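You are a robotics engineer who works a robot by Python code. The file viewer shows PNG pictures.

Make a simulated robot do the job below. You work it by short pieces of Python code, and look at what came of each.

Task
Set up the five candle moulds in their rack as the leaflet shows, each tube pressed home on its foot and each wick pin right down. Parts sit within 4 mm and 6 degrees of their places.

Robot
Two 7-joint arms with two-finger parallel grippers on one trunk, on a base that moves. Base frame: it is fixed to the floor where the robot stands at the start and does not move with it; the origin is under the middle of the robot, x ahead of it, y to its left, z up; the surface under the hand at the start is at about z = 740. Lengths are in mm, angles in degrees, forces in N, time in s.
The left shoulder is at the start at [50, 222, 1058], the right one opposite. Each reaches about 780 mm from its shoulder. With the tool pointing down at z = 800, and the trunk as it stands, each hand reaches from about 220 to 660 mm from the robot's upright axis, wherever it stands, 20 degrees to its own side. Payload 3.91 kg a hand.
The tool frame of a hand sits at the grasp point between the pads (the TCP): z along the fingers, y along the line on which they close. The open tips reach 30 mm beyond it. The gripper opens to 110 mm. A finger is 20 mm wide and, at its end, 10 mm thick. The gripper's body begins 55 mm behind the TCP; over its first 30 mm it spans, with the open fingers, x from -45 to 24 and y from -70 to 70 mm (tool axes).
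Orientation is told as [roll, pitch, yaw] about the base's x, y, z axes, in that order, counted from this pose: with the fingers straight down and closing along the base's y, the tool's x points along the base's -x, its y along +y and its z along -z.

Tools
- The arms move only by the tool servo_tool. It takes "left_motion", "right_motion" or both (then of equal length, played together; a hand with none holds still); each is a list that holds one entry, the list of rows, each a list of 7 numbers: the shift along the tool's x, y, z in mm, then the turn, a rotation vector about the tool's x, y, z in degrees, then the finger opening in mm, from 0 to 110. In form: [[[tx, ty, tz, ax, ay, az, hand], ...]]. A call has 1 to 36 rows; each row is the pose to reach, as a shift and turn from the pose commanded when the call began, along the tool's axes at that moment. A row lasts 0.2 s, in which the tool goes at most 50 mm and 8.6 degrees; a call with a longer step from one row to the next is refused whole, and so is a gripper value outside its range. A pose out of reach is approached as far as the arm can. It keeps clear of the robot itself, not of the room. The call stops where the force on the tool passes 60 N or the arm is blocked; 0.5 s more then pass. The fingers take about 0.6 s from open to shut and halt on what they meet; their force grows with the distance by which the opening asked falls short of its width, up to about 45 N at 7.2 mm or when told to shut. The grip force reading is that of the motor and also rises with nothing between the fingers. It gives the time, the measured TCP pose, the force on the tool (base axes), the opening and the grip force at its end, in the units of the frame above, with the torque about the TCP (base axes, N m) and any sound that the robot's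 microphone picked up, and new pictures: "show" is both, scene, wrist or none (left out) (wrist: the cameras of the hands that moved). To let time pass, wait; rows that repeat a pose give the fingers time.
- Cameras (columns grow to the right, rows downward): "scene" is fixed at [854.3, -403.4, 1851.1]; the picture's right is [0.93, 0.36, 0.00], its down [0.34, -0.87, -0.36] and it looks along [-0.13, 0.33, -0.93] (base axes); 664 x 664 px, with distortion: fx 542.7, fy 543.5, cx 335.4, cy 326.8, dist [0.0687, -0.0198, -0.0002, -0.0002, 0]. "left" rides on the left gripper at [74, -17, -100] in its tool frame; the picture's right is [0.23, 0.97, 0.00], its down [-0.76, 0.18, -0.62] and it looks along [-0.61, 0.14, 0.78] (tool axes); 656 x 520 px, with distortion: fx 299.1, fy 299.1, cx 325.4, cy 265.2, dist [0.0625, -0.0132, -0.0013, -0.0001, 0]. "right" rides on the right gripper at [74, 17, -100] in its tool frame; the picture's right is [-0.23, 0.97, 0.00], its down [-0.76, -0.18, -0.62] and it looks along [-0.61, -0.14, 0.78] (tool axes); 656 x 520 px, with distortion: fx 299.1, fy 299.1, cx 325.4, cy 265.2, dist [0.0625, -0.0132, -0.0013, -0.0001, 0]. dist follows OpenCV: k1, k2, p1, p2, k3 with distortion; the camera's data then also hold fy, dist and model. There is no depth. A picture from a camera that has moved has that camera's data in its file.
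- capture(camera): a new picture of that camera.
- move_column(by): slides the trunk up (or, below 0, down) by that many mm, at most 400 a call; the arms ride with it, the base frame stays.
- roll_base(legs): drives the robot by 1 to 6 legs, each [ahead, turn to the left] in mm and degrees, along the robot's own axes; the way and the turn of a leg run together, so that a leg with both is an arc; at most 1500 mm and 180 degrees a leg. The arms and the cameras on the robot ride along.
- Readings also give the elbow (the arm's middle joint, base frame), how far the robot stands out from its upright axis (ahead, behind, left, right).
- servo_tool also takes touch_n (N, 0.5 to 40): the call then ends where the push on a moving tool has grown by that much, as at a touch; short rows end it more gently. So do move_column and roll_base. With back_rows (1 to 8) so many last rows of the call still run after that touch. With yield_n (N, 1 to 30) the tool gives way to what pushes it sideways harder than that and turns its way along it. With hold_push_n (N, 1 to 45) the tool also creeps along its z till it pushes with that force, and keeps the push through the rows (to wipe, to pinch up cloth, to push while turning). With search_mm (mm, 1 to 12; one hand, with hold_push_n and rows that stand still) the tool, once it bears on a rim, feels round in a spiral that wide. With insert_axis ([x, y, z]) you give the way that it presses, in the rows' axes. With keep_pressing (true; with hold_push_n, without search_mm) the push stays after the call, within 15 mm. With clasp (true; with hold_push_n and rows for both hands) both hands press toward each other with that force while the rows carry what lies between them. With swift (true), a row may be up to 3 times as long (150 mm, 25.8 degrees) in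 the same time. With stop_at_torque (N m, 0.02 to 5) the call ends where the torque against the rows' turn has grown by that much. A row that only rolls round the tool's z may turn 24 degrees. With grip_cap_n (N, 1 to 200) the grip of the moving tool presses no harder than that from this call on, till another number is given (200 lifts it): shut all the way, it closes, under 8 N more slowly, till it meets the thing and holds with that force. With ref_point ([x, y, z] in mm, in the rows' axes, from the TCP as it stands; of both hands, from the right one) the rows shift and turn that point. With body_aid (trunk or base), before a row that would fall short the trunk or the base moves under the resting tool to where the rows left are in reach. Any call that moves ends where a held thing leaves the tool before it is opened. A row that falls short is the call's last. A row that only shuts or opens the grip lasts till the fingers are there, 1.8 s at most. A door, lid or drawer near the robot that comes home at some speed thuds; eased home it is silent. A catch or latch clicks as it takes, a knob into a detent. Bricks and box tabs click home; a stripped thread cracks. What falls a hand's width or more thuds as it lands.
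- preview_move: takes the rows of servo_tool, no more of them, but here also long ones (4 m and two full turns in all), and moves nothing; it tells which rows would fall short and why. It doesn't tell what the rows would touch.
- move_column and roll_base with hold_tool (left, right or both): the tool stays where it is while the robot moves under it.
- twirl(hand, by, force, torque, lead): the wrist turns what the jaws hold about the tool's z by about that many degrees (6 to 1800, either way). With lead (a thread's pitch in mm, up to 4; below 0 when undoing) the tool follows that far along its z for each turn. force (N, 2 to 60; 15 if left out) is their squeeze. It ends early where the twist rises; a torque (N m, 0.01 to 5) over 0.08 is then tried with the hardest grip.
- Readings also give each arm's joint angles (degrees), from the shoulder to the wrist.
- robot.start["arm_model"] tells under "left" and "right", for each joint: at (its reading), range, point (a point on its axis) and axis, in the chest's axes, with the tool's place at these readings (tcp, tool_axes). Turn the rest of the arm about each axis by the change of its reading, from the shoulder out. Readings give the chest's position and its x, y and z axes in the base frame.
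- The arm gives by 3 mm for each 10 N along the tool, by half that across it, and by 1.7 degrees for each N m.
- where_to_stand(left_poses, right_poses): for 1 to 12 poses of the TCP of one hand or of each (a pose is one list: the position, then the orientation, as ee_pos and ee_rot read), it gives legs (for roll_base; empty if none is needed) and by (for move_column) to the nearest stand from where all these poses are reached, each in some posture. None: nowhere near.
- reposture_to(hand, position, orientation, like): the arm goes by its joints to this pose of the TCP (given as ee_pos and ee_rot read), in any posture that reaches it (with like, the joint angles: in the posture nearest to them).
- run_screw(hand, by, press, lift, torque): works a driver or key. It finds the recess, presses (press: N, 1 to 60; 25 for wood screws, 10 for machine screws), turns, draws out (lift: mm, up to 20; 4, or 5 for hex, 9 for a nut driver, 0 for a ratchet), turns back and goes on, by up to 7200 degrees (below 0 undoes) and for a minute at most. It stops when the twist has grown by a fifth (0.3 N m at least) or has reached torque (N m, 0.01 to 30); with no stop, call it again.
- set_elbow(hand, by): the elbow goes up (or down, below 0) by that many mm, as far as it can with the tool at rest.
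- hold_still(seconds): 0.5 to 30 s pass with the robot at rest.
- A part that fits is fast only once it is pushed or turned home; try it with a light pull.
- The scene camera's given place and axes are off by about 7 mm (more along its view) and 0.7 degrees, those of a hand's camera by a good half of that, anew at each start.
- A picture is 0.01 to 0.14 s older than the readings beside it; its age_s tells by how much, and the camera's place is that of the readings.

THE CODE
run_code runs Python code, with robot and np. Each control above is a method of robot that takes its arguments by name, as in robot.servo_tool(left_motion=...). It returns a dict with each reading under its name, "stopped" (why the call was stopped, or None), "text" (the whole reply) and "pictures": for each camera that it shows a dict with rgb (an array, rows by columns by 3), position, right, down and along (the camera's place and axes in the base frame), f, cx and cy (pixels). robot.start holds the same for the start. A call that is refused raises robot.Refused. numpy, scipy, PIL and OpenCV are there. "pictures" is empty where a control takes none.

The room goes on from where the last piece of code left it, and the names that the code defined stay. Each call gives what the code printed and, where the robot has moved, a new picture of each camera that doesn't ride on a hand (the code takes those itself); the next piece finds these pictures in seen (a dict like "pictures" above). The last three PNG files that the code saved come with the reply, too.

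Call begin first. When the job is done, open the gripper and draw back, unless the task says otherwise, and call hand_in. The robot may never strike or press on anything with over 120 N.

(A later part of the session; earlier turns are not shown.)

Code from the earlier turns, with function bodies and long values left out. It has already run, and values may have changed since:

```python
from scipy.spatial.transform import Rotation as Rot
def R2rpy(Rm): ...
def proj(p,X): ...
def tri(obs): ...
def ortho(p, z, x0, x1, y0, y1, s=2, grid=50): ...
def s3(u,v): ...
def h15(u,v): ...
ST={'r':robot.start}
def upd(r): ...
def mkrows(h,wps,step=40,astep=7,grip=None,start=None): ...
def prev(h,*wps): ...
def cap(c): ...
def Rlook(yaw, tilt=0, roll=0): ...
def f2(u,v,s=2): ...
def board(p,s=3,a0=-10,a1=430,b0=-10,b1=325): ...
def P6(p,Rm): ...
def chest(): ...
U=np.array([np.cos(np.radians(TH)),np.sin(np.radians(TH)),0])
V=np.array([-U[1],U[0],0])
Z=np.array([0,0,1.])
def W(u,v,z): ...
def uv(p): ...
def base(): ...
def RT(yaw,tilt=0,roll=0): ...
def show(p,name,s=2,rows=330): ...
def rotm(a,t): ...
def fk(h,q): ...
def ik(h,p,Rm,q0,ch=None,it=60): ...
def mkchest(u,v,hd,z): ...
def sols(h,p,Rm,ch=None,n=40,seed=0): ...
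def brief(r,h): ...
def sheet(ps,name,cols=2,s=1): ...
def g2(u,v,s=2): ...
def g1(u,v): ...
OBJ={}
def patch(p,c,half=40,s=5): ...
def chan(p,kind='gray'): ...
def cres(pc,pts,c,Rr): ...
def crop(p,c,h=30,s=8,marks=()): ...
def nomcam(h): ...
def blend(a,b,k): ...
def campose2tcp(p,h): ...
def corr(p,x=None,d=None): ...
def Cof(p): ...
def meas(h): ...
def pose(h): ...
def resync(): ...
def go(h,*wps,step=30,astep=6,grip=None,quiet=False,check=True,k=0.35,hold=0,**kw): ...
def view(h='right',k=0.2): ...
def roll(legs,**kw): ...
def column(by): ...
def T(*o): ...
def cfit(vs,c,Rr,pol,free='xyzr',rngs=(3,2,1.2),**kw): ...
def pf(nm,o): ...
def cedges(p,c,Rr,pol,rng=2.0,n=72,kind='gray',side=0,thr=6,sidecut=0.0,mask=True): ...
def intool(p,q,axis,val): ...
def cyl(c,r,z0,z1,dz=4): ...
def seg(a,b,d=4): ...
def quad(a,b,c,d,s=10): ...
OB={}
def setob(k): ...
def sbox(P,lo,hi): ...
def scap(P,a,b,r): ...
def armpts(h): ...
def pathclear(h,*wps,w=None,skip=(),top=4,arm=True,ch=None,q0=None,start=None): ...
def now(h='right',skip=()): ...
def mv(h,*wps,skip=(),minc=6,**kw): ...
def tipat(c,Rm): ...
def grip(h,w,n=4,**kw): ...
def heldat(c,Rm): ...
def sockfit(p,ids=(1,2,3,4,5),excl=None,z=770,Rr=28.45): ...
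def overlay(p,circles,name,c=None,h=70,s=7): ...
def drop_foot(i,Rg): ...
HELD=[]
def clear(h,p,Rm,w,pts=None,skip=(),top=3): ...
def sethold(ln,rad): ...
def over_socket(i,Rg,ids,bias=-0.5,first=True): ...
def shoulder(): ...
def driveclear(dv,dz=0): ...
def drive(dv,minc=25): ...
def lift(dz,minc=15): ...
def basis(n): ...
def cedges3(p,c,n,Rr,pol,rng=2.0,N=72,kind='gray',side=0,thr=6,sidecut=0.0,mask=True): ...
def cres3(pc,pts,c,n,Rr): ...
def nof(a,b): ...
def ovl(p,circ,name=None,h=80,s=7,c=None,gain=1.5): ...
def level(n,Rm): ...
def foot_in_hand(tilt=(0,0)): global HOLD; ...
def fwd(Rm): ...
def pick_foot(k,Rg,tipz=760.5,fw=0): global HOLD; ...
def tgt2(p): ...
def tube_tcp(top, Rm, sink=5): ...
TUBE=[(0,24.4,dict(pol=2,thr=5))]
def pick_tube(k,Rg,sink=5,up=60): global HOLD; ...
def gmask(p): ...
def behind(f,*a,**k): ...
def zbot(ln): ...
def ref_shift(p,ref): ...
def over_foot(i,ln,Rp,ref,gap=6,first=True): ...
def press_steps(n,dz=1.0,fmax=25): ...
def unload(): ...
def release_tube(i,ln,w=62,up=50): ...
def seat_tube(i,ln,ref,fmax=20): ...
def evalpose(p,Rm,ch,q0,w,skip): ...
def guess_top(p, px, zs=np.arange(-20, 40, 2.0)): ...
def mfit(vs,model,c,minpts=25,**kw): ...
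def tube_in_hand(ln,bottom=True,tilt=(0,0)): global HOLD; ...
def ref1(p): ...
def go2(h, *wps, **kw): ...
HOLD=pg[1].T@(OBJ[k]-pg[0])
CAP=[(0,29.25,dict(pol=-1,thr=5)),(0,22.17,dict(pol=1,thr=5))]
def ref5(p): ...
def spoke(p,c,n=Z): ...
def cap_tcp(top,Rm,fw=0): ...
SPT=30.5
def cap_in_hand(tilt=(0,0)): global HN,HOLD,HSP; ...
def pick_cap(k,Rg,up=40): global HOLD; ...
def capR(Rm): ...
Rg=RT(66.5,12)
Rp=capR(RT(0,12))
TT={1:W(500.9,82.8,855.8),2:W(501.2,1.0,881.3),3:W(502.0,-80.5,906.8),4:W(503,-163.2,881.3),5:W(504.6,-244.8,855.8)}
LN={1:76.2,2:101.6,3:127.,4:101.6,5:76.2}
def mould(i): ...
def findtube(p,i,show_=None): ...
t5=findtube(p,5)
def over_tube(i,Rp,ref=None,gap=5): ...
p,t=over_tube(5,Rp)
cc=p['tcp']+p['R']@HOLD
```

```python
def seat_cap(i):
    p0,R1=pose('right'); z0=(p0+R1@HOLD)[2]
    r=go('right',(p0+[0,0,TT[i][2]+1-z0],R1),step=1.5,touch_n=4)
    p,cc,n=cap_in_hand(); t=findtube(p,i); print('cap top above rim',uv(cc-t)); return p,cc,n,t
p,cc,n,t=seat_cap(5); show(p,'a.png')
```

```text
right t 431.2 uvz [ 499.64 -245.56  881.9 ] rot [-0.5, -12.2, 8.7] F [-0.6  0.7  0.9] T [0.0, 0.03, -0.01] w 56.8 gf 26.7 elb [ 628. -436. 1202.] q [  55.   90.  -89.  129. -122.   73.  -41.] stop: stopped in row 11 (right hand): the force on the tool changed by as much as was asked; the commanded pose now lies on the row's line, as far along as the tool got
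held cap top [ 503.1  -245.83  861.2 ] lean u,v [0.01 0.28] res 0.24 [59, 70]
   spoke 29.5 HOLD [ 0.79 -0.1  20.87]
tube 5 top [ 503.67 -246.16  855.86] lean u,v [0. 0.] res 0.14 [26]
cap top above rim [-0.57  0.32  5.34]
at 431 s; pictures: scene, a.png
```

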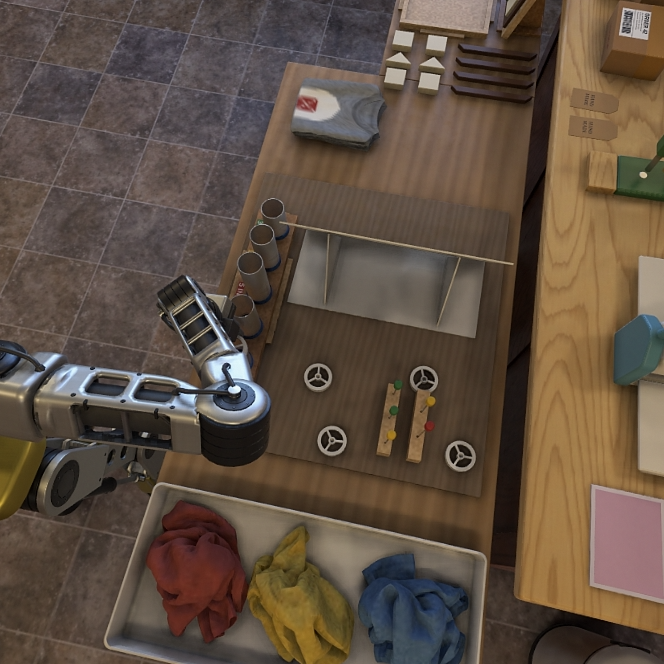

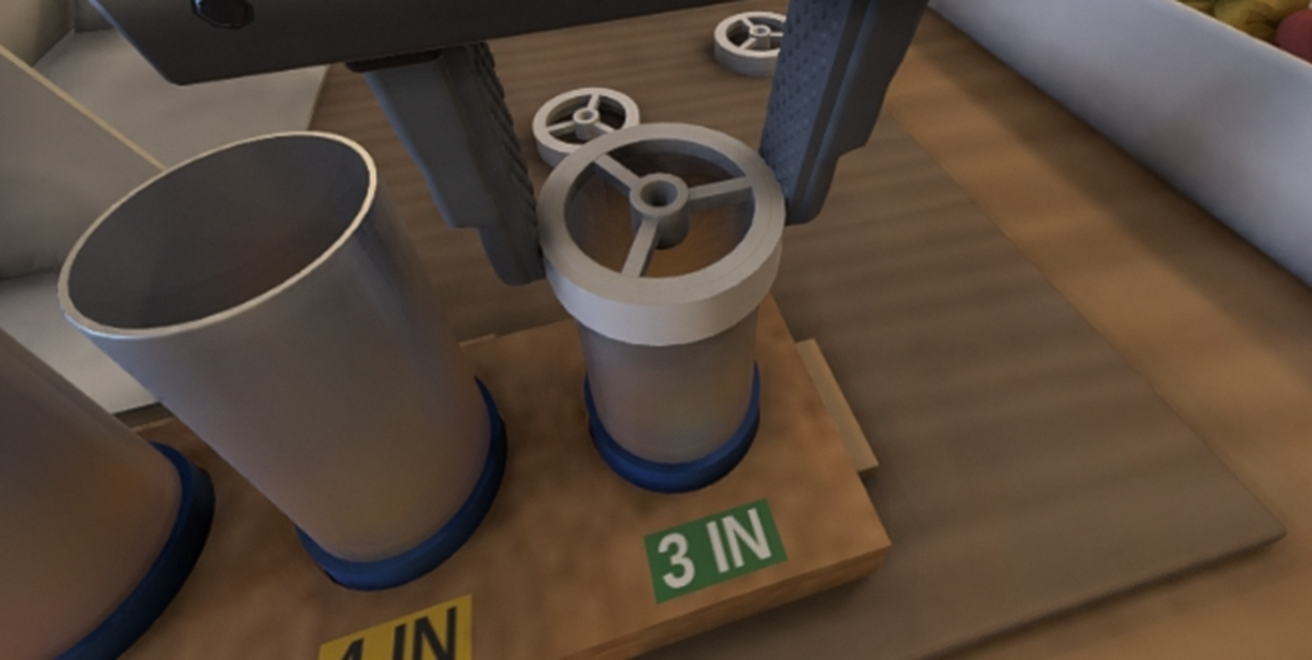

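```python
CP={}
def release_cap(i,w=67,up=45):
    unload(); grip('right',w,n=3); HELD.clear()
    p0,R1=pose('right'); go('right',(p0+[0,0,up],R1),step=12,quiet=True)
    p=view(); cc,n=mfit([p],CAP,TT[i]+[0,0,4.5],sig=(5,5,2,3,3),name='cap %d'%i); t=findtube(p,i); print('rel',uv(cc-t),'spoke',round(spoke(p,cc,n),1))
    CP[i]=cc; OBJ['Ws%d'%i]=cc; setob('Ws%d'%i); return p
r=press_steps(6,1.0,8)
p=release_cap(5); show(p,'a.png')
```

```text
0 z 881.8 F [ 0.3 -0.1  3.5] None []
1 z 881.8 F [-0.1 -0.7  5.9] None []
2 z 881.8 F [ 0.7 -0.8  8.1] None []
unload F [ 1.1 -0.3  2. ]
right t 435.1 uvz [ 499.14 -244.97  880.3 ] rot [-0.4, -12.3, 8.6] F [-1.   0.2  0.3] T [-0.02, -0.01, 0.01] w 66.7 gf 0.1 elb [ 629. -436. 1198.] q [  55.   90.  -89.  129. -122.   73.  -41.] stop: None
cap 5 top [ 502.69 -245.95  861.21] lean u,v [0.27 0.28] res 0.16 [64, 69]
tube 5 top [ 503.17 -246.15  855.83] lean u,v [0. 0.] res 0.04 [26]
rel [-0.48  0.21  5.38] spoke 29.7
at 436 s; pictures: scene, a.png
```

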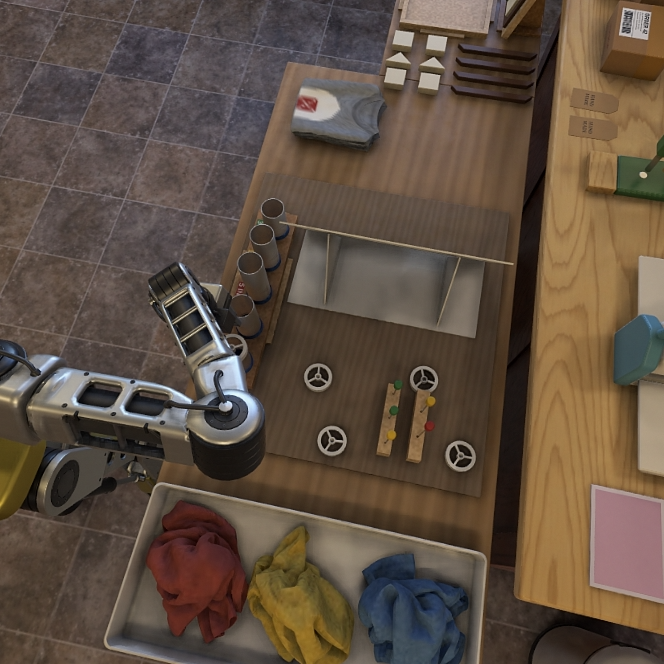

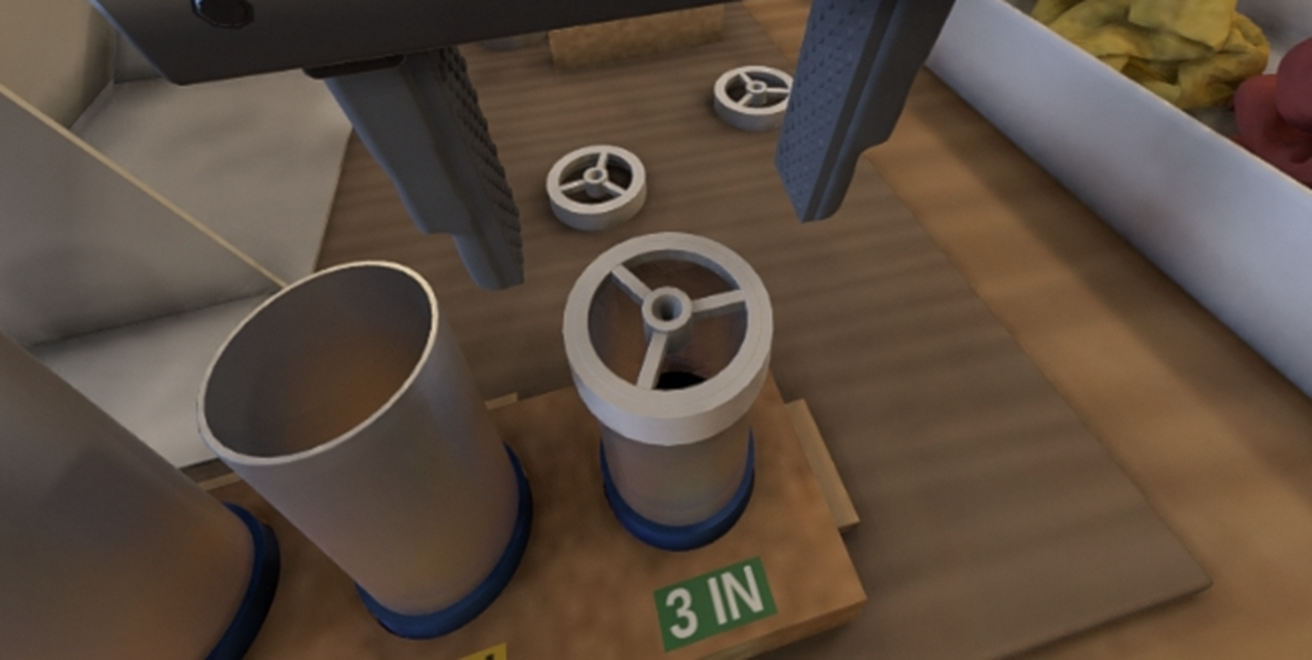

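```python
Rg=RT(-23,12)
r=go2('right',(W(600,-300,930),RT(-10,12)),(cap_tcp(OBJ['W2'],Rg)+[0,0,55],Rg),grip=74); now()
p,cc,n=pick_cap('W2',Rg)
Rp=capR(RT(0,12)); print(R2rpy(Rp))
r=go2('right',(W(640,-280,940),Rp),(heldat(TT[4]+[0,0,65]-15*V,Rp),Rp),(heldat(TT[4]+[0,0,50],Rp),Rp),step=25); now()
p,cc,n=cap_in_hand(); t=findtube(p,4); TT[4]=np.r_[t[:2],TT[4][2]]
p,t=over_tube(4,Rp); show(p,'a.png')
p,cc,n,t=seat_cap(4); show(p,'b.png')
```

```text
clear [(23, 'Ts4', 'tip', '1/19'), (34, 'Ws5', 'tip', '1/19'), (40, 'Ts5', 'tip', '1/19'), (42, 'Ts4', 'finger', '1/19')]  ('elb', array([ 619., -513., 1248.]))
right t 438.8 uvz [ 720.44 -360.7   836.4 ] rot [-0.4, -11.8, -13.2] F [ 0.2 -0.5 -0.6] T [0.01, 0.02, -0.02] w 73.8 gf 0.0 elb [ 620. -507. 1246.] q [  55.  107. -108.   96. -100.   41.  -68.] stop: None
now [(45, 'W2', 'tip'), (66, 'Py1', 'bump'), (67, 'blk1', 'tip'), (72, 'W2', 'finger')]
clear [(60, 'blk1', 'tip', '3/3'), (64, 'blk1', 'finger', '3/3'), (65, 'Py1', 'bump', '3/3'), (66, 'Pg2', 'body', '3/3')]  ('elb', array([ 624., -489., 1230.]))
W2 top [ 727.16 -363.65  760.62] lean u,v [ 0.02 -0.09] res 0.2 [72, 68]
clear [(59, 'blk1', 'finger', '2/2'), (60, 'blk1', 'tip', '1/2'), (65, 'Pg2', 'body', '2/2'), (66, 'Py1', 'bump', '1/2')]  ('elb', array([ 626., -474., 1219.]))
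right t 441.7 uvz [ 723.76 -360.85  780.3 ] rot [-0.1, -12.3, -13.3] F [0.3 0.4 0.5] T [0.02, -0.01, -0.01] w 73.8 gf 0.1 elb [ 624. -474. 1219.] q [  51.   97. -114.   88. -101.   31.  -64.] stop: None
right t 443.5 uvz [ 723.31 -362.3   780.3 ] rot [-0.1, -12.3, -13.3] F [-0.8 -0.1  0. ] T [-0.03, 0.0, 0.01] w 58.0 gf 8.0 elb [ 624. -474. 1219.] q [  51.   97. -114.   88. -101.   32.  -64.] stop: None
right t 444.0 uvz [ 723.31 -362.3   780.3 ] rot [-0.1, -12.3, -13.3] F [-0.3  0.1 -1.1] T [0.01, 0.01, -0.03] w 57.3 gf 25.8 elb [ 624. -474. 1219.] q [  51.   97. -114.   88. -101.   31.  -64.] stop: None
held cap top [ 726.87 -363.21  771.41] lean u,v [ 0.29 -0.45] res 0.23 [72, 67]
   spoke 7.4 HOLD [ 0.15 -0.28 20.03]
clear [(59, 'blk1', 'held', '1/2'), (62, 'blk1', 'tip', '1/2'), (63, 'Py1', 'bump', '2/2'), (64, 'Pg2', 'body', '1/2')]  ('elb', array([ 621., -501., 1242.]))
held cap top [ 726.71 -363.94  801.16] lean u,v [ 0.23 -0.39] res 0.22 [62, 68]
   spoke 8.1 HOLD [ 0.36 -0.27 19.83]
[ -0.29 -12.31   9.09]
clear [(22, 'Ts3', 'tip', '26/26'), (30, 'Ts3', 'held', '26/26'), (37, 'Ts4', 'held', '26/26'), (38, 'Ts4', 'tip', '26/26')]  ('elb', array([ 619., -396., 1188.]))
right t 449.8 uvz [ 498.74 -163.97  950.  ] rot [-0.3, -12.3, 9.1] F [ 0.2  0.8 -0.2] T [-0.01, 0.03, 0.01] w 57.5 gf 26.0 elb [ 617. -393. 1186.] q [  61.   82.  -74.  119. -110.   89.  -50.] stop: None
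now [(23, 'Ts3', 'tip'), (30, 'Ts3', 'held'), (37, 'Ts4', 'held'), (38, 'Ts4', 'tip')]
held cap top [ 502.77 -163.36  931.09] lean u,v [0.19 0.44] res 0.21 [61, 68]
   spoke 29.3 HOLD [ 0.44 -0.05 19.75]
tube 4 top [ 501.77 -164.11  881.25] lean u,v [-0.01 -0.1 ] res 0.16 [27, 26]
clear [(17, 'Ts3', 'finger', '3/3'), (19, 'Ts3', 'tip', '1/3'), (28, 'Ts3', 'held', '1/3'), (30, 'Ws5', 'tip', '3/3')]  ('elb', array([ 617., -392., 1179.]))
held cap top [ 501.62 -164.21  898.94] lean u,v [0.25 0.53] res 0.22 [62, 70]
   spoke 30.0 HOLD [ 0.5  -0.02 19.63]
tube 4 top [ 502.01 -163.16  881.32] lean u,v [ 0. -0.] res 0.02 [25]
err [ 0.44  1.16 -5.12]
held cap top [ 501.69 -163.22  898.72] lean u,v [0.28 0.61] res 0.21 [62, 70]
   spoke 29.9 HOLD [ 0.53 -0.01 19.57]
tube 4 top [ 502.12 -162.76  881.3 ] lean u,v [-0. -0.] res 0.03 [25]
err [ 0.48  0.59 -4.92]
held cap top [ 502.34 -162.7   898.53] lean u,v [0.26 0.6 ] res 0.23 [63, 70]
   spoke 29.8 HOLD [ 0.51 -0.03 19.6 ]
tube 4 top [ 502.08 -163.03  881.34] lean u,v [ 0. -0.] res 0.06 [25]
err [-0.2  -0.2  -4.69]
right t 454.8 uvz [ 498.58 -161.31  905.3 ] rot [-0.3, -12.3, 9.1] F [-0.7  0.2  0.5] T [0.02, 0.02, -0.01] w 57.5 gf 26.4 elb [ 616. -390. 1174.] q [  56.   79.  -77.  116. -114.   82.  -49.] stop: stopped in row 11 (right hand): the force on the tool changed by as much as was asked; the commanded pose now lies on the row's line, as far along as the tool got
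held cap top [ 502.52 -161.62  886.2 ] lean u,v [0.27 0.51] res 0.21 [61, 69]
   spoke 29.1 HOLD [ 0.58 -0.01 19.52]
tube 4 top [ 502.25 -162.81  881.31] lean u,v [-0. -0.] res 0.01 [26]
cap top above rim [0.27 1.19 4.89]
at 455 s; pictures: scene, a.png, b.png
```

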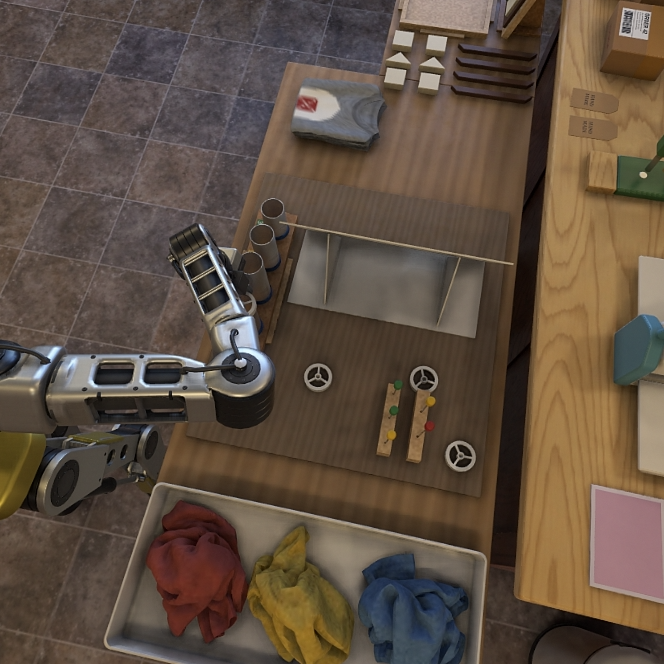

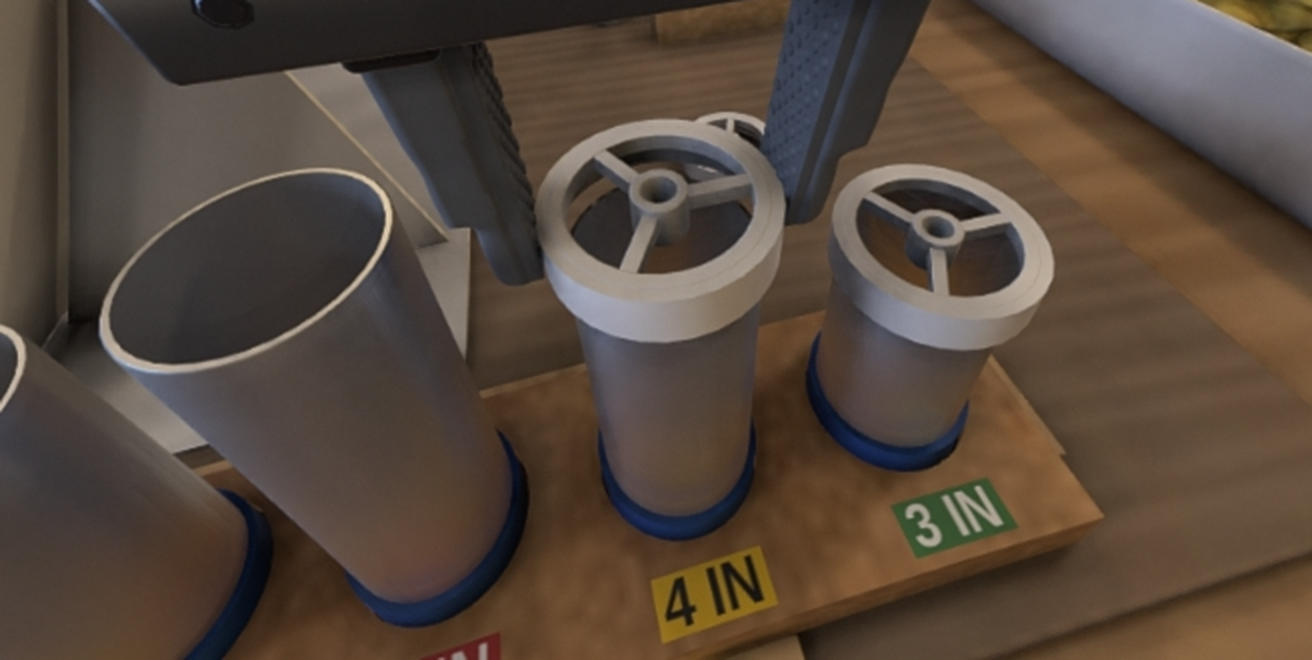

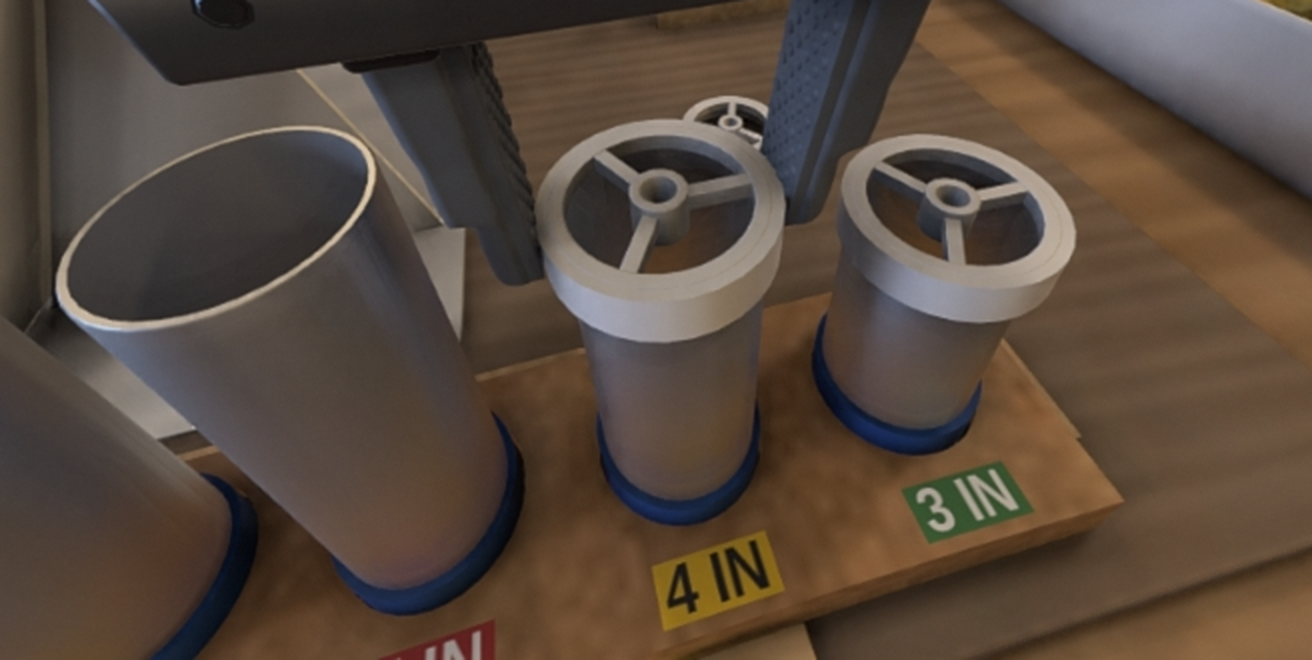

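```python
r=press_steps(6,1.0,6)
p=release_cap(4); show(p,'a.png')
Rg=RT(-52.5,15)
r=go2('right',(W(580,-220,960),RT(-15,15)),(W(660,-235,900),Rg),(cap_tcp(OBJ['W3'],Rg)+[0,0,55],Rg),grip=74); now()
p,cc,n=pick_cap('W3',Rg)
Rp=capR(RT(0,15)); print(R2rpy(Rp))
r=go2('right',(W(640,-235,930),RT(-30,15)),(W(560,-200,985),Rp),(W(490,-130,990),Rp),(W(490,-10,990),Rp),(heldat(TT[2]+[0,0,65]+10*V,Rp),Rp),(heldat(TT[2]+[0,0,50],Rp),Rp),step=25); now()
p,cc,n=cap_in_hand(); t=findtube(p,2); TT[2]=np.r_[t[:2],TT[2][2]]; show(p,'b.png')
```

```text
0 z 905.2 F [-0.3 -0.6  3.1] None []
1 z 905.2 F [-0.1 -1.2  5.5] None []
2 z 905.1 F [-0.3 -1.2  6.2] None []
unload F [-0.2 -1.2  2.1]
unload F [ 0.4 -1.3  2.5]
right t 459.6 uvz [ 498.32 -161.06  905.2 ] rot [-0.2, -12.4, 9.0] F [-0.3 -1.   0.3] T [0.02, -0.02, 0.02] w 67.2 gf 0.0 elb [ 618. -387. 1176.] q [  56.   79.  -77.  116. -115.   83.  -49.] stop: None
cap 4 top [ 501.93 -161.8   885.96] lean u,v [0.05 0.22] res 0.18 [63, 69]
tube 4 top [ 501.48 -162.43  881.32] lean u,v [ 0. -0.] res 0.1 [25]
rel [0.46 0.63 4.63] spoke 29.4
clear [(23, 'Ts3', 'tip', '1/19'), (34, 'Ws4', 'tip', '1/19'), (40, 'Ts4', 'tip', '1/19'), (42, 'Ts3', 'finger', '1/19')]  ('elb', array([ 624., -426., 1192.]))
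right t 464.0 uvz [ 665.31 -233.32  835.8 ] rot [-0.2, -15.2, -42.6] F [ 1.  -0.4 -0.7] T [-0.01, -0.02, 0.02] w 74.2 gf 0.0 elb [ 624. -427. 1192.] q [  46.   87.  -82.   88. -101.   66.  -31.] stop: None
now [(45, 'W3', 'tip'), (68, 'Ws5', 'body'), (70, 'Ws4', 'cam'), (72, 'W3', 'finger')]
clear [(63, 'Ws5', 'body', '3/3'), (64, 'Ws4', 'cam', '3/3'), (66, 'Ts5', 'body', '3/3'), (67, 'Ts4', 'cam', '3/3')]  ('elb', array([ 620., -414., 1174.]))
W3 top [ 670.08 -240.19  761.03] lean u,v [-0.01 -0.26] res 0.2 [72, 68]
clear [(61, 'Ws5', 'body', '2/2'), (64, 'Ts5', 'body', '2/2'), (64, 'Ws4', 'cam', '1/2'), (67, 'Ts4', 'cam', '1/2')]  ('elb', array([ 618., -407., 1163.]))
right t 467.1 uvz [ 666.86 -236.73  782.4 ] rot [-0.2, -15.1, -43.0] F [-0.3  1.  -1.5] T [-0.08, 0.0, 0.02] w 74.2 gf 0.2 elb [ 619. -405. 1164.] q [  41.   81.  -85.   80. -101.   59.  -31.] stop: None
right t 468.9 uvz [ 667.03 -236.35  782.5 ] rot [-0.2, -15.1, -43.0] F [ 0.2  0.3 -0.5] T [0.01, -0.02, -0.02] w 57.2 gf 10.4 elb [ 617. -408. 1162.] q [  41.   80.  -84.   80. -101.   60.  -31.] stop: None
right t 469.4 uvz [ 667.12 -236.37  782.5 ] rot [-0.2, -15.1, -43.0] F [ 0.3  0.  -0.2] T [0.02, 0.01, -0.01] w 56.9 gf 25.8 elb [ 617. -408. 1162.] q [  41.   81.  -84.   80. -101.   60.  -31.] stop: None
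held cap top [ 670.01 -240.61  771.47] lean u,v [-0.07 -0.3 ] res 0.23 [72, 69]
   spoke 98.3 HOLD [ 0.15 -0.31 21.38]
clear [(64, 'Ws5', 'body', '1/3'), (65, 'Ws4', 'cam', '1/3'), (67, 'Ts5', 'body', '1/3'), (68, 'Ts4', 'cam', '1/3')]  ('elb', array([ 623., -423., 1185.]))
held cap top [ 670.18 -241.18  801.55] lean u,v [-0.05 -0.54] res 0.27 [72, 69]
   spoke 98.2 HOLD [ 0.24 -0.3  21.28]
[ -0.35 -15.28   9.41]
clear [(24, 'Ts3', 'tip', '36/36'), (30, 'Ts3', 'held', '36/36'), (30, 'board', 'held', '35/36'), (37, 'Ts2', 'held', '36/36')]  ('elb', array([ 546., -268., 1137.]))
right t 476.3 uvz [494.58   1.54 950.5 ] rot [0.0, -15.2, 9.3] F [-0.7 -0.2  0.1] T [-0.01, -0.03, -0.01] w 56.5 gf 24.5 elb [ 551. -268. 1146.] q [  68.   52.  -71.   79. -117.   96.  -65.] stop: None
now [(24, 'Ts3', 'tip'), (30, 'Ts3', 'held'), (31, 'board', 'held'), (37, 'Ts2', 'held')]
held cap top [500.63   1.17 931.14] lean u,v [0.18 0.2 ] res 0.21 [61, 69]
   spoke 27.7 HOLD [ 0.28  0.04 21.  ]
tube 2 top [500.05   1.34 881.18] lean u,v [0.03 0.04] res 0.18 [32, 26]
at 476 s; pictures: scene, a.png, b.png
```

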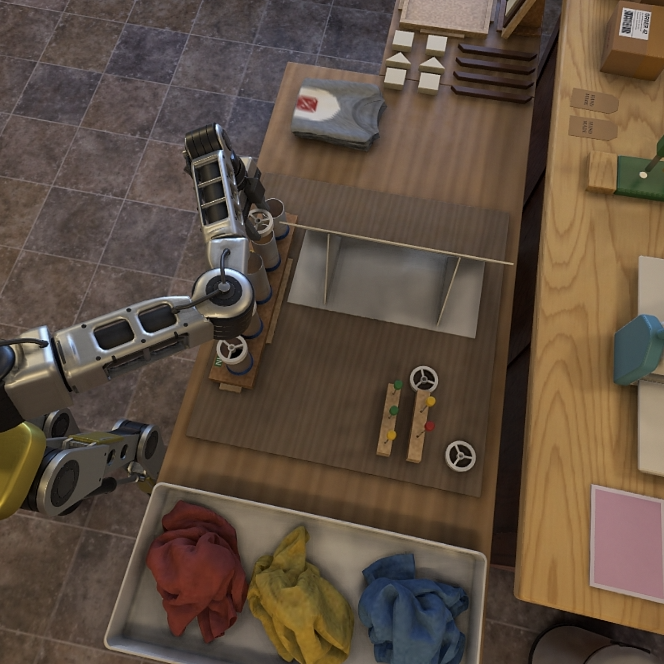

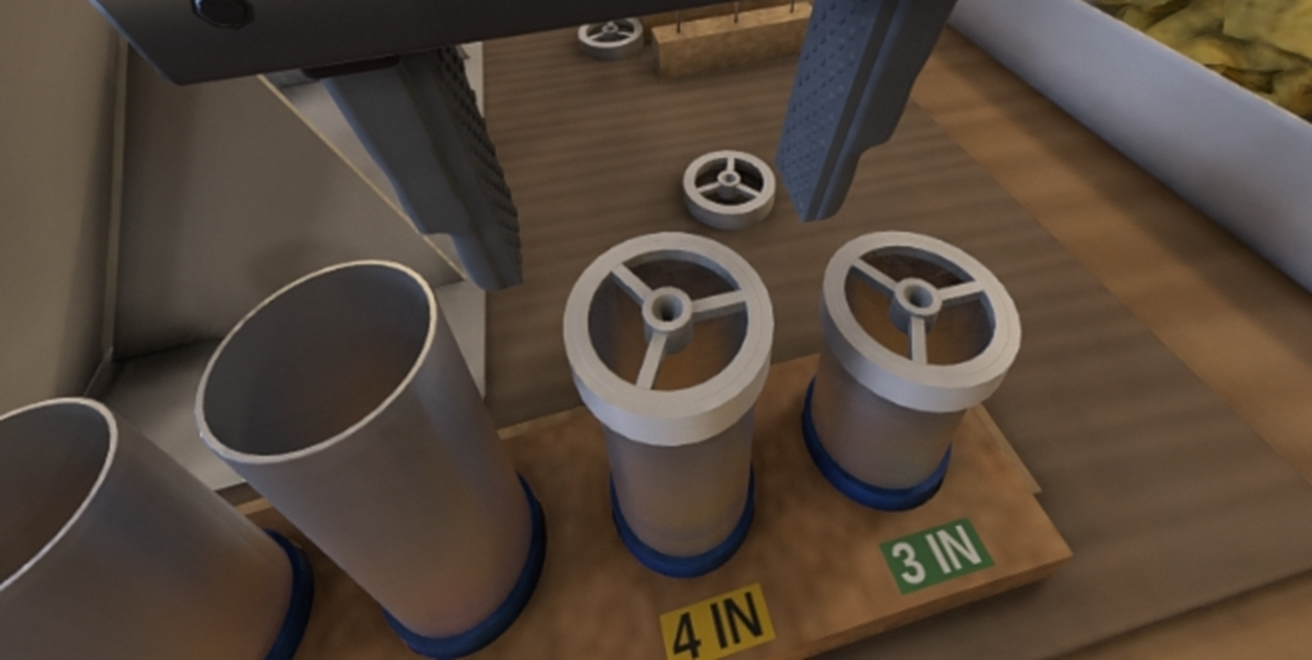

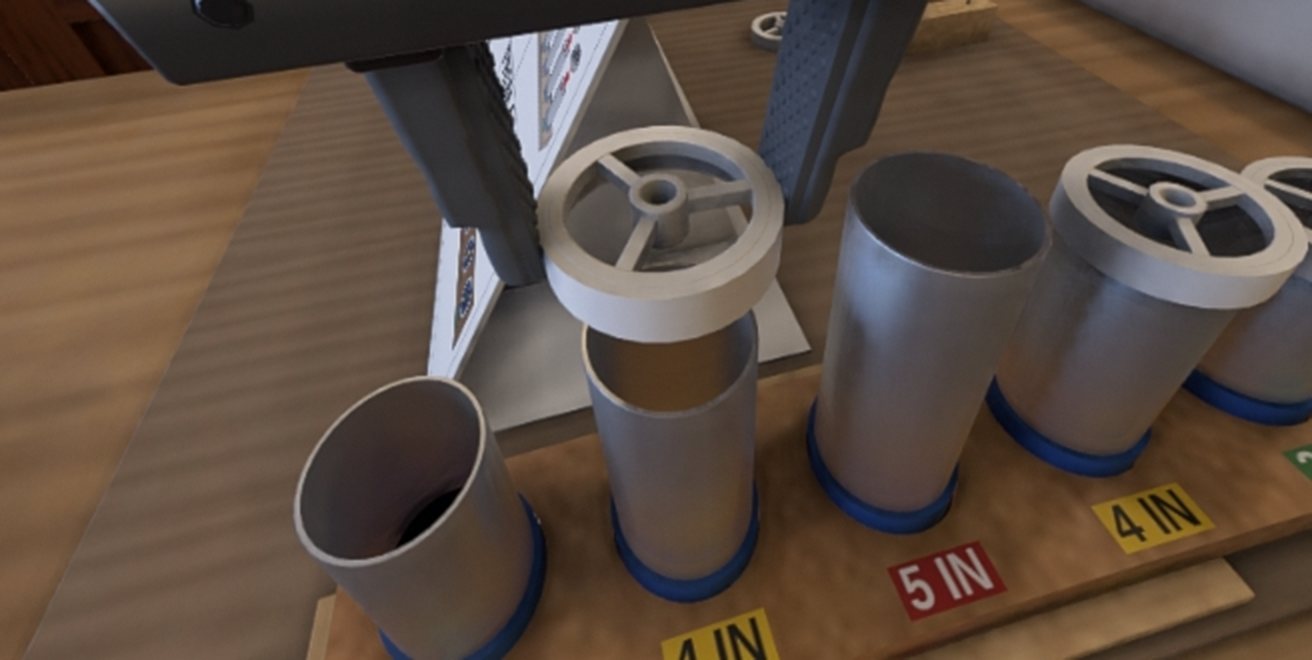

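```python
r=mv('right',(heldat(TT[2]+[0,0,21],Rp),Rp),step=12,skip=('Ts2',),quiet=True)
p,cc,n=cap_in_hand(); Rp=capR(Rp); print(R2rpy(Rp))
p,t=over_tube(2,Rp); now(skip=('Ts2',))
p,cc,n,t=seat_cap(2); show(p,'a.png')
if (cc-t)[2]<6.5:
    r=press_steps(6,1.0,6); p=release_cap(2); show(p,'b.png')
```

```text
clear [(18, 'Ts3', 'tip', '1/2'), (20, 'Ts3', 'finger', '2/2'), (28, 'Ts3', 'held', '1/2'), (32, 'board', 'held', '1/2')]  ('elb', array([ 545., -267., 1134.]))
held cap top [500.     1.22 902.46] lean u,v [0.16 0.18] res 0.19 [62, 67]
   spoke 27.8 HOLD [ 0.22  0.01 21.12]
[ -0.02 -15.39  12.02]
clear [(17, 'Ts3', 'finger', '1/1'), (19, 'Ts3', 'tip', '1/1'), (28, 'Ts3', 'held', '1/1'), (35, 'board', 'bump', '1/1')]  ('elb', array([ 547., -269., 1134.]))
held cap top [500.14   1.19 898.96] lean u,v [-0.1 -0. ] res 0.23 [63, 70]
   spoke 30.7 HOLD [ 0.14 -0.03 21.24]
tube 2 top [500.17   0.83 881.32] lean u,v [0. 0.] res 0.01 [26]
err [ 0.   -0.36 -5.14]
now [(17, 'Ts3', 'finger'), (18, 'Ts3', 'tip'), (28, 'Ts3', 'held'), (35, 'board', 'held')]
right t 480.7 uvz [494.4    2.28 906.6 ] rot [-0.2, -15.5, 12.1] F [ 0.2 -0.7 -0.2] T [-0.01, -0.02, -0.01] w 56.5 gf 24.3 elb [ 544. -269. 1130.] q [  64.   51.  -73.   76. -119.   89.  -67.] stop: stopped in row 12 (right hand): the force on the tool changed by as much as was asked; the commanded pose now lies on the row's line, as far along as the tool got
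held cap top [500.3    2.31 886.04] lean u,v [-0.26  0.07] res 0.21 [63, 70]
   spoke 29.4 HOLD [ 0.06 -0.06 21.4 ]
tube 2 top [500.5    1.95 881.34] lean u,v [ 0. -0.] res 0.02 [26]
cap top above rim [-0.2   0.36  4.7 ]
0 z 906.3 F [ 1.  -0.1  2.6] None []
1 z 906.3 F [0.9 0.3 4.1] None []
2 z 906.3 F [ 0.  -1.1  6. ] None []
3 z 906.2 F [ 1.2 -1.3  9.7] None []
unload F [ 0.5 -0.5  3.5]
unload F [ 0.2 -0.1  3. ]
unload F [-0.3 -0.4  2.6]
right t 487.2 uvz [493.61   0.59 905.3 ] rot [-0.2, -15.5, 12.1] F [ 0.5 -0.6 -0.2] T [-0.03, 0.04, -0.02] w 66.7 gf 0.1 elb [ 546. -269. 1131.] q [  64.   51.  -73.   76. -119.   89.  -67.] stop: None
cap 2 top [500.77   1.09 885.59] lean u,v [0.11 0.28] res 0.18 [64, 70]
tube 2 top [500.11   2.2  881.37] lean u,v [0.01 0.87] res 0.09 [6, 26]
rel [ 0.66 -1.11  4.22] spoke 29.4
at 488 s; pictures: scene, a.png, b.png
```

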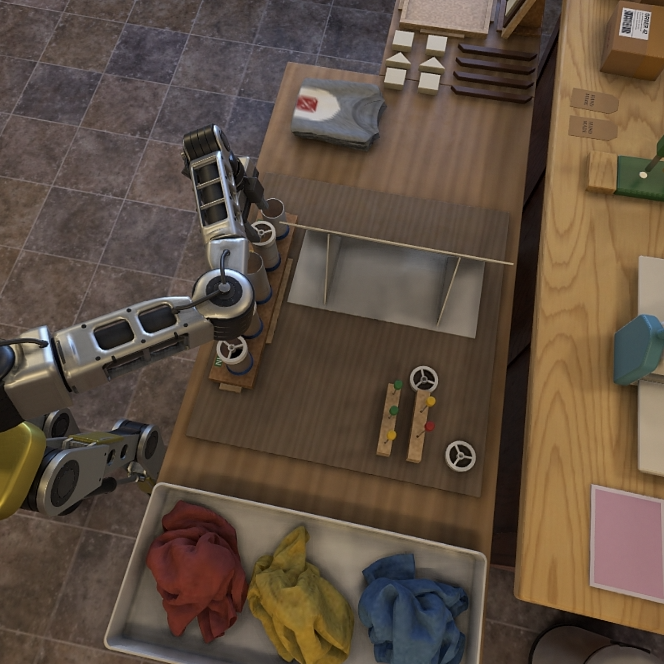

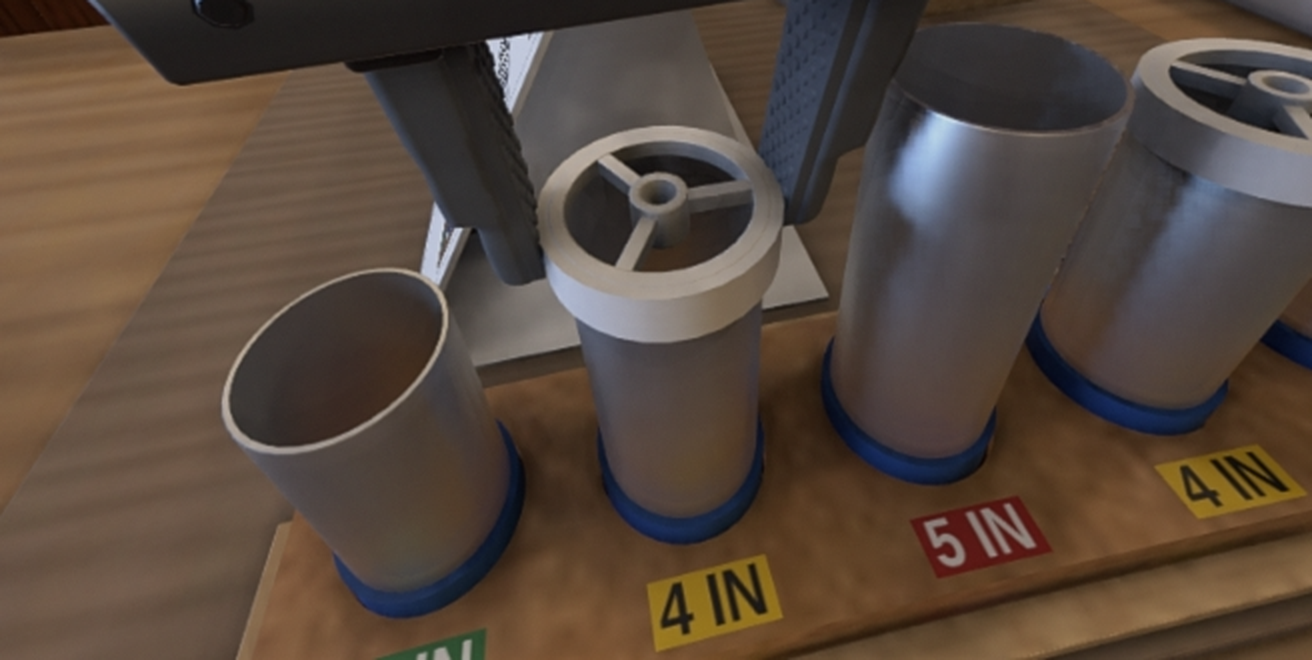

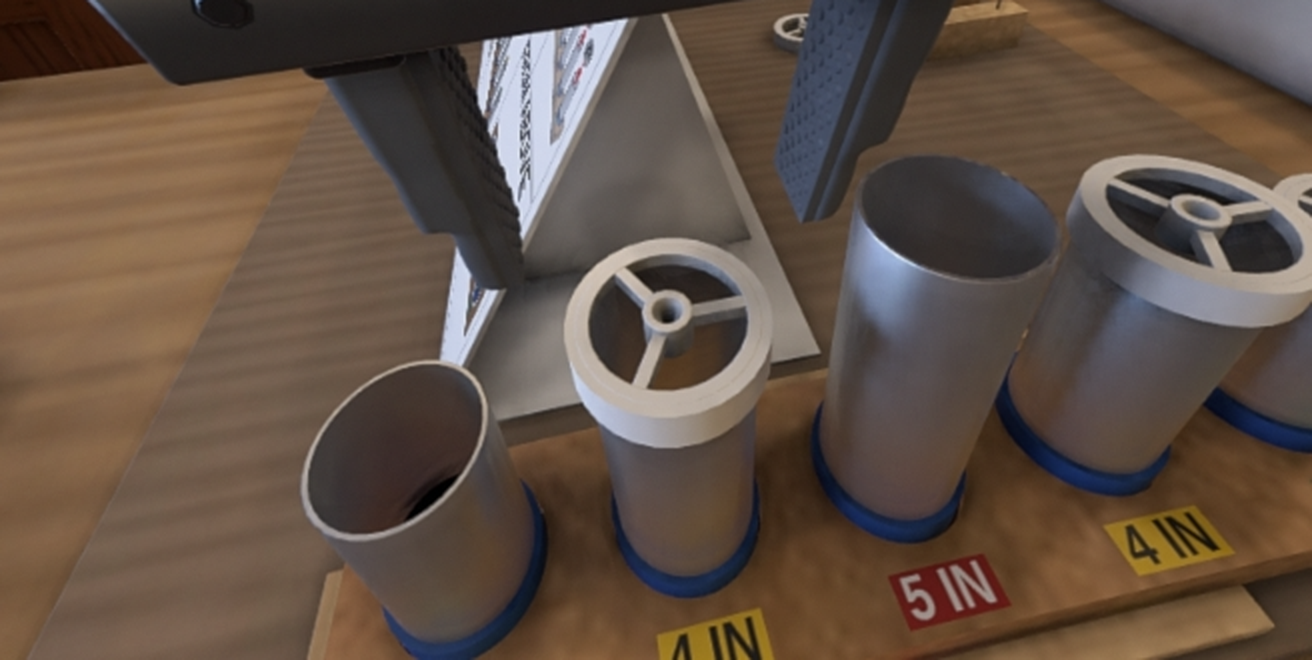

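```python
r=go2('right',(W(490,0,990),RT(0,15)),(W(490,-140,1000),RT(0,15)),(W(600,-280,1020),RT(-30,12)),(W(720,-420,1050),RT(-60,9)),grip=70)
r=drive(215)
Rg=RT(-92,9)
r=mv('right',(W(740,-215,1050),Rg))
r=lift(-170); now(); brief(ST['r'],'right')
wps=[(W(800,-185,890),Rg),(W(887,-185,880),Rg),(cap_tcp(OBJ['W4'],Rg)+[0,0,55],Rg)]
pathclear('right',*wps,(cap_tcp(OBJ['W4'],Rg,1.5),Rg),skip=('W4',),top=8); prev('right',*wps,(cap_tcp(OBJ['W4'],Rg,1.5),Rg));
```

```text
clear [(29, 'Ts3', 'tip', '1/38'), (47, 'Ws2', 'tip', '1/38'), (47, 'board', 'bump', '1/38'), (53, 'Ts2', 'tip', '1/38')]  ('elb', array([ 553., -634., 1292.]))
right t 492.9 uvz [ 719.93 -419.44 1050.3 ] rot [0.0, -8.9, -50.2] F [-0.2  0.4  0.6] T [-0.04, -0.01, 0.01] w 69.5 gf 0.0 elb [ 555. -635. 1291.] q [ 67. 135. -81. 106. -84.  83. -57.] stop: None
drive clear 119 ('board', 'cam')
base u,v,head [ 105.4 -293.2   90.5] chest [ 104.2  -293.59 1211.6 ] None [373.0, 293.0, 552.0, 671.0]
   > stops so far: 2
shoulder [ 325.72 -241.56 1211.57]
clear [(119, 'board', 'cam', '2/6'), (132, 'board', 'finger', '1/6'), (135, 'board', 'body', '1/6'), (137, 'board', 'tip', '1/6')]  ('elb', array([ 562., -405., 1292.]))
right t 496.9 uvz [ 740.23 -215.47 1049.2 ] rot [0.1, -9.1, -82.1] F [-0.6  1.2 -0.4] T [-0.01, 0.01, -0.01] w 69.5 gf 0.0 elb [ 559. -406. 1292.] q [ 65. 132. -81.  97. -79.  86. -33.] stop: None
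drive clear 40 ('Pg1', 'finger')
chest [ 104.22 -291.06 1041.8 ] [-283.0, 199.0] None
shoulder [ 325.75 -239.02 1041.8 ]
now [(39, 'Pg1', 'finger'), (42, 'Pg1', 'tip'), (63, 'board', 'cam'), (72, 'blk1', 'tip')]
right t 499.5 uvz [ 739.74 -216.6   877.9 ] rot [0.1, -9.1, -82.1] F [ 1.4 -0.9  0.1] T [-0.01, -0.01, 0.01] w 69.5 gf 0.1 elb [ 561. -407. 1122.] q [ 65. 132. -82.  97. -80.  85. -33.] stop: None
clear [(20, 'blk1', 'tip', '17/18'), (21, 'blk1', 'finger', '18/18'), (25, 'blk2', 'tip', '17/18'), (26, 'blk2', 'finger', '18/18'), (29, 'Pg1', 'body', '17/18'), (29, 'Pg1', 'tip', '3/18'), (30, 'board', 'cam', '5/18'), (31, 'Pg1', 'bump', '17/18')]  ('elb', array([ 624., -252., 1046.]))
every row is in reach
at 500 s; pictures: scene
```

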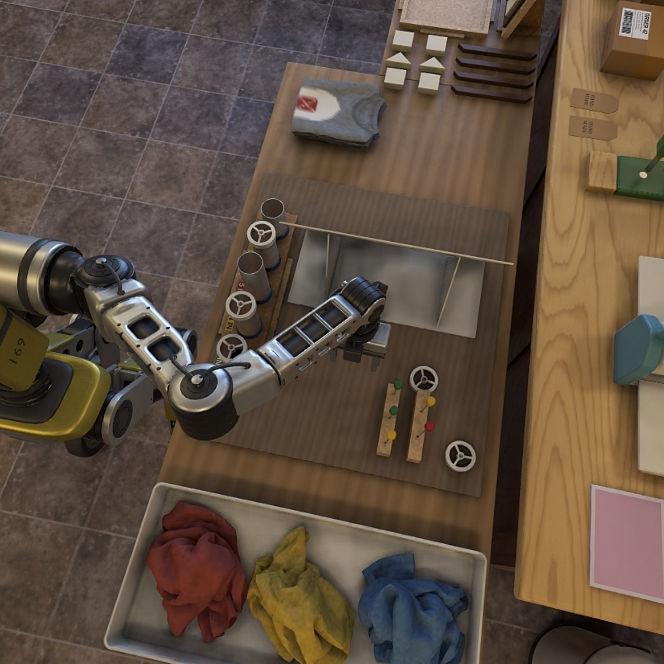

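```python
wps=[(W(800,-192,890),Rg),(W(887,-195,880),Rg),(cap_tcp(OBJ['W4'],Rg)+[0,0,55],Rg)]
r=mv('right',*wps,step=15,touch_n=6); now()
p=view(); show(p,'a.png'); OBJ['W4']=mfit([p],CAP,OBJ['W4'],sig=(5,5,1,.3,.3),name='W4')[0]; print(spoke(p,OBJ['W4']))
```

```text
clear [(25, 'Pg1', 'tip', '3/14'), (30, 'Pg1', 'finger', '2/14'), (33, 'blk1', 'tip', '14/14'), (36, 'blk2', 'tip', '14/14')]  ('elb', array([ 622., -269., 1062.]))
right t 507.8 uvz [ 887.37 -194.61  836.9 ] rot [-0.2, -9.1, -82.5] F [0.3 0.6 0. ] T [0.03, 0.01, -0.01] w 69.5 gf 0.1 elb [ 622. -266. 1060.] q [ 60. 101. -84.  37. -76.  85. -62.] stop: None
now [(33, 'blk1', 'tip'), (36, 'blk2', 'tip'), (36, 'Py2', 'bump'), (38, 'Pg1', 'finger')]
W4 top [ 886.89 -199.26  760.65] lean u,v [-0.  -0.1] res 0.18 [72, 69]
111.1003968395108
at 508 s; pictures: scene, a.png
```

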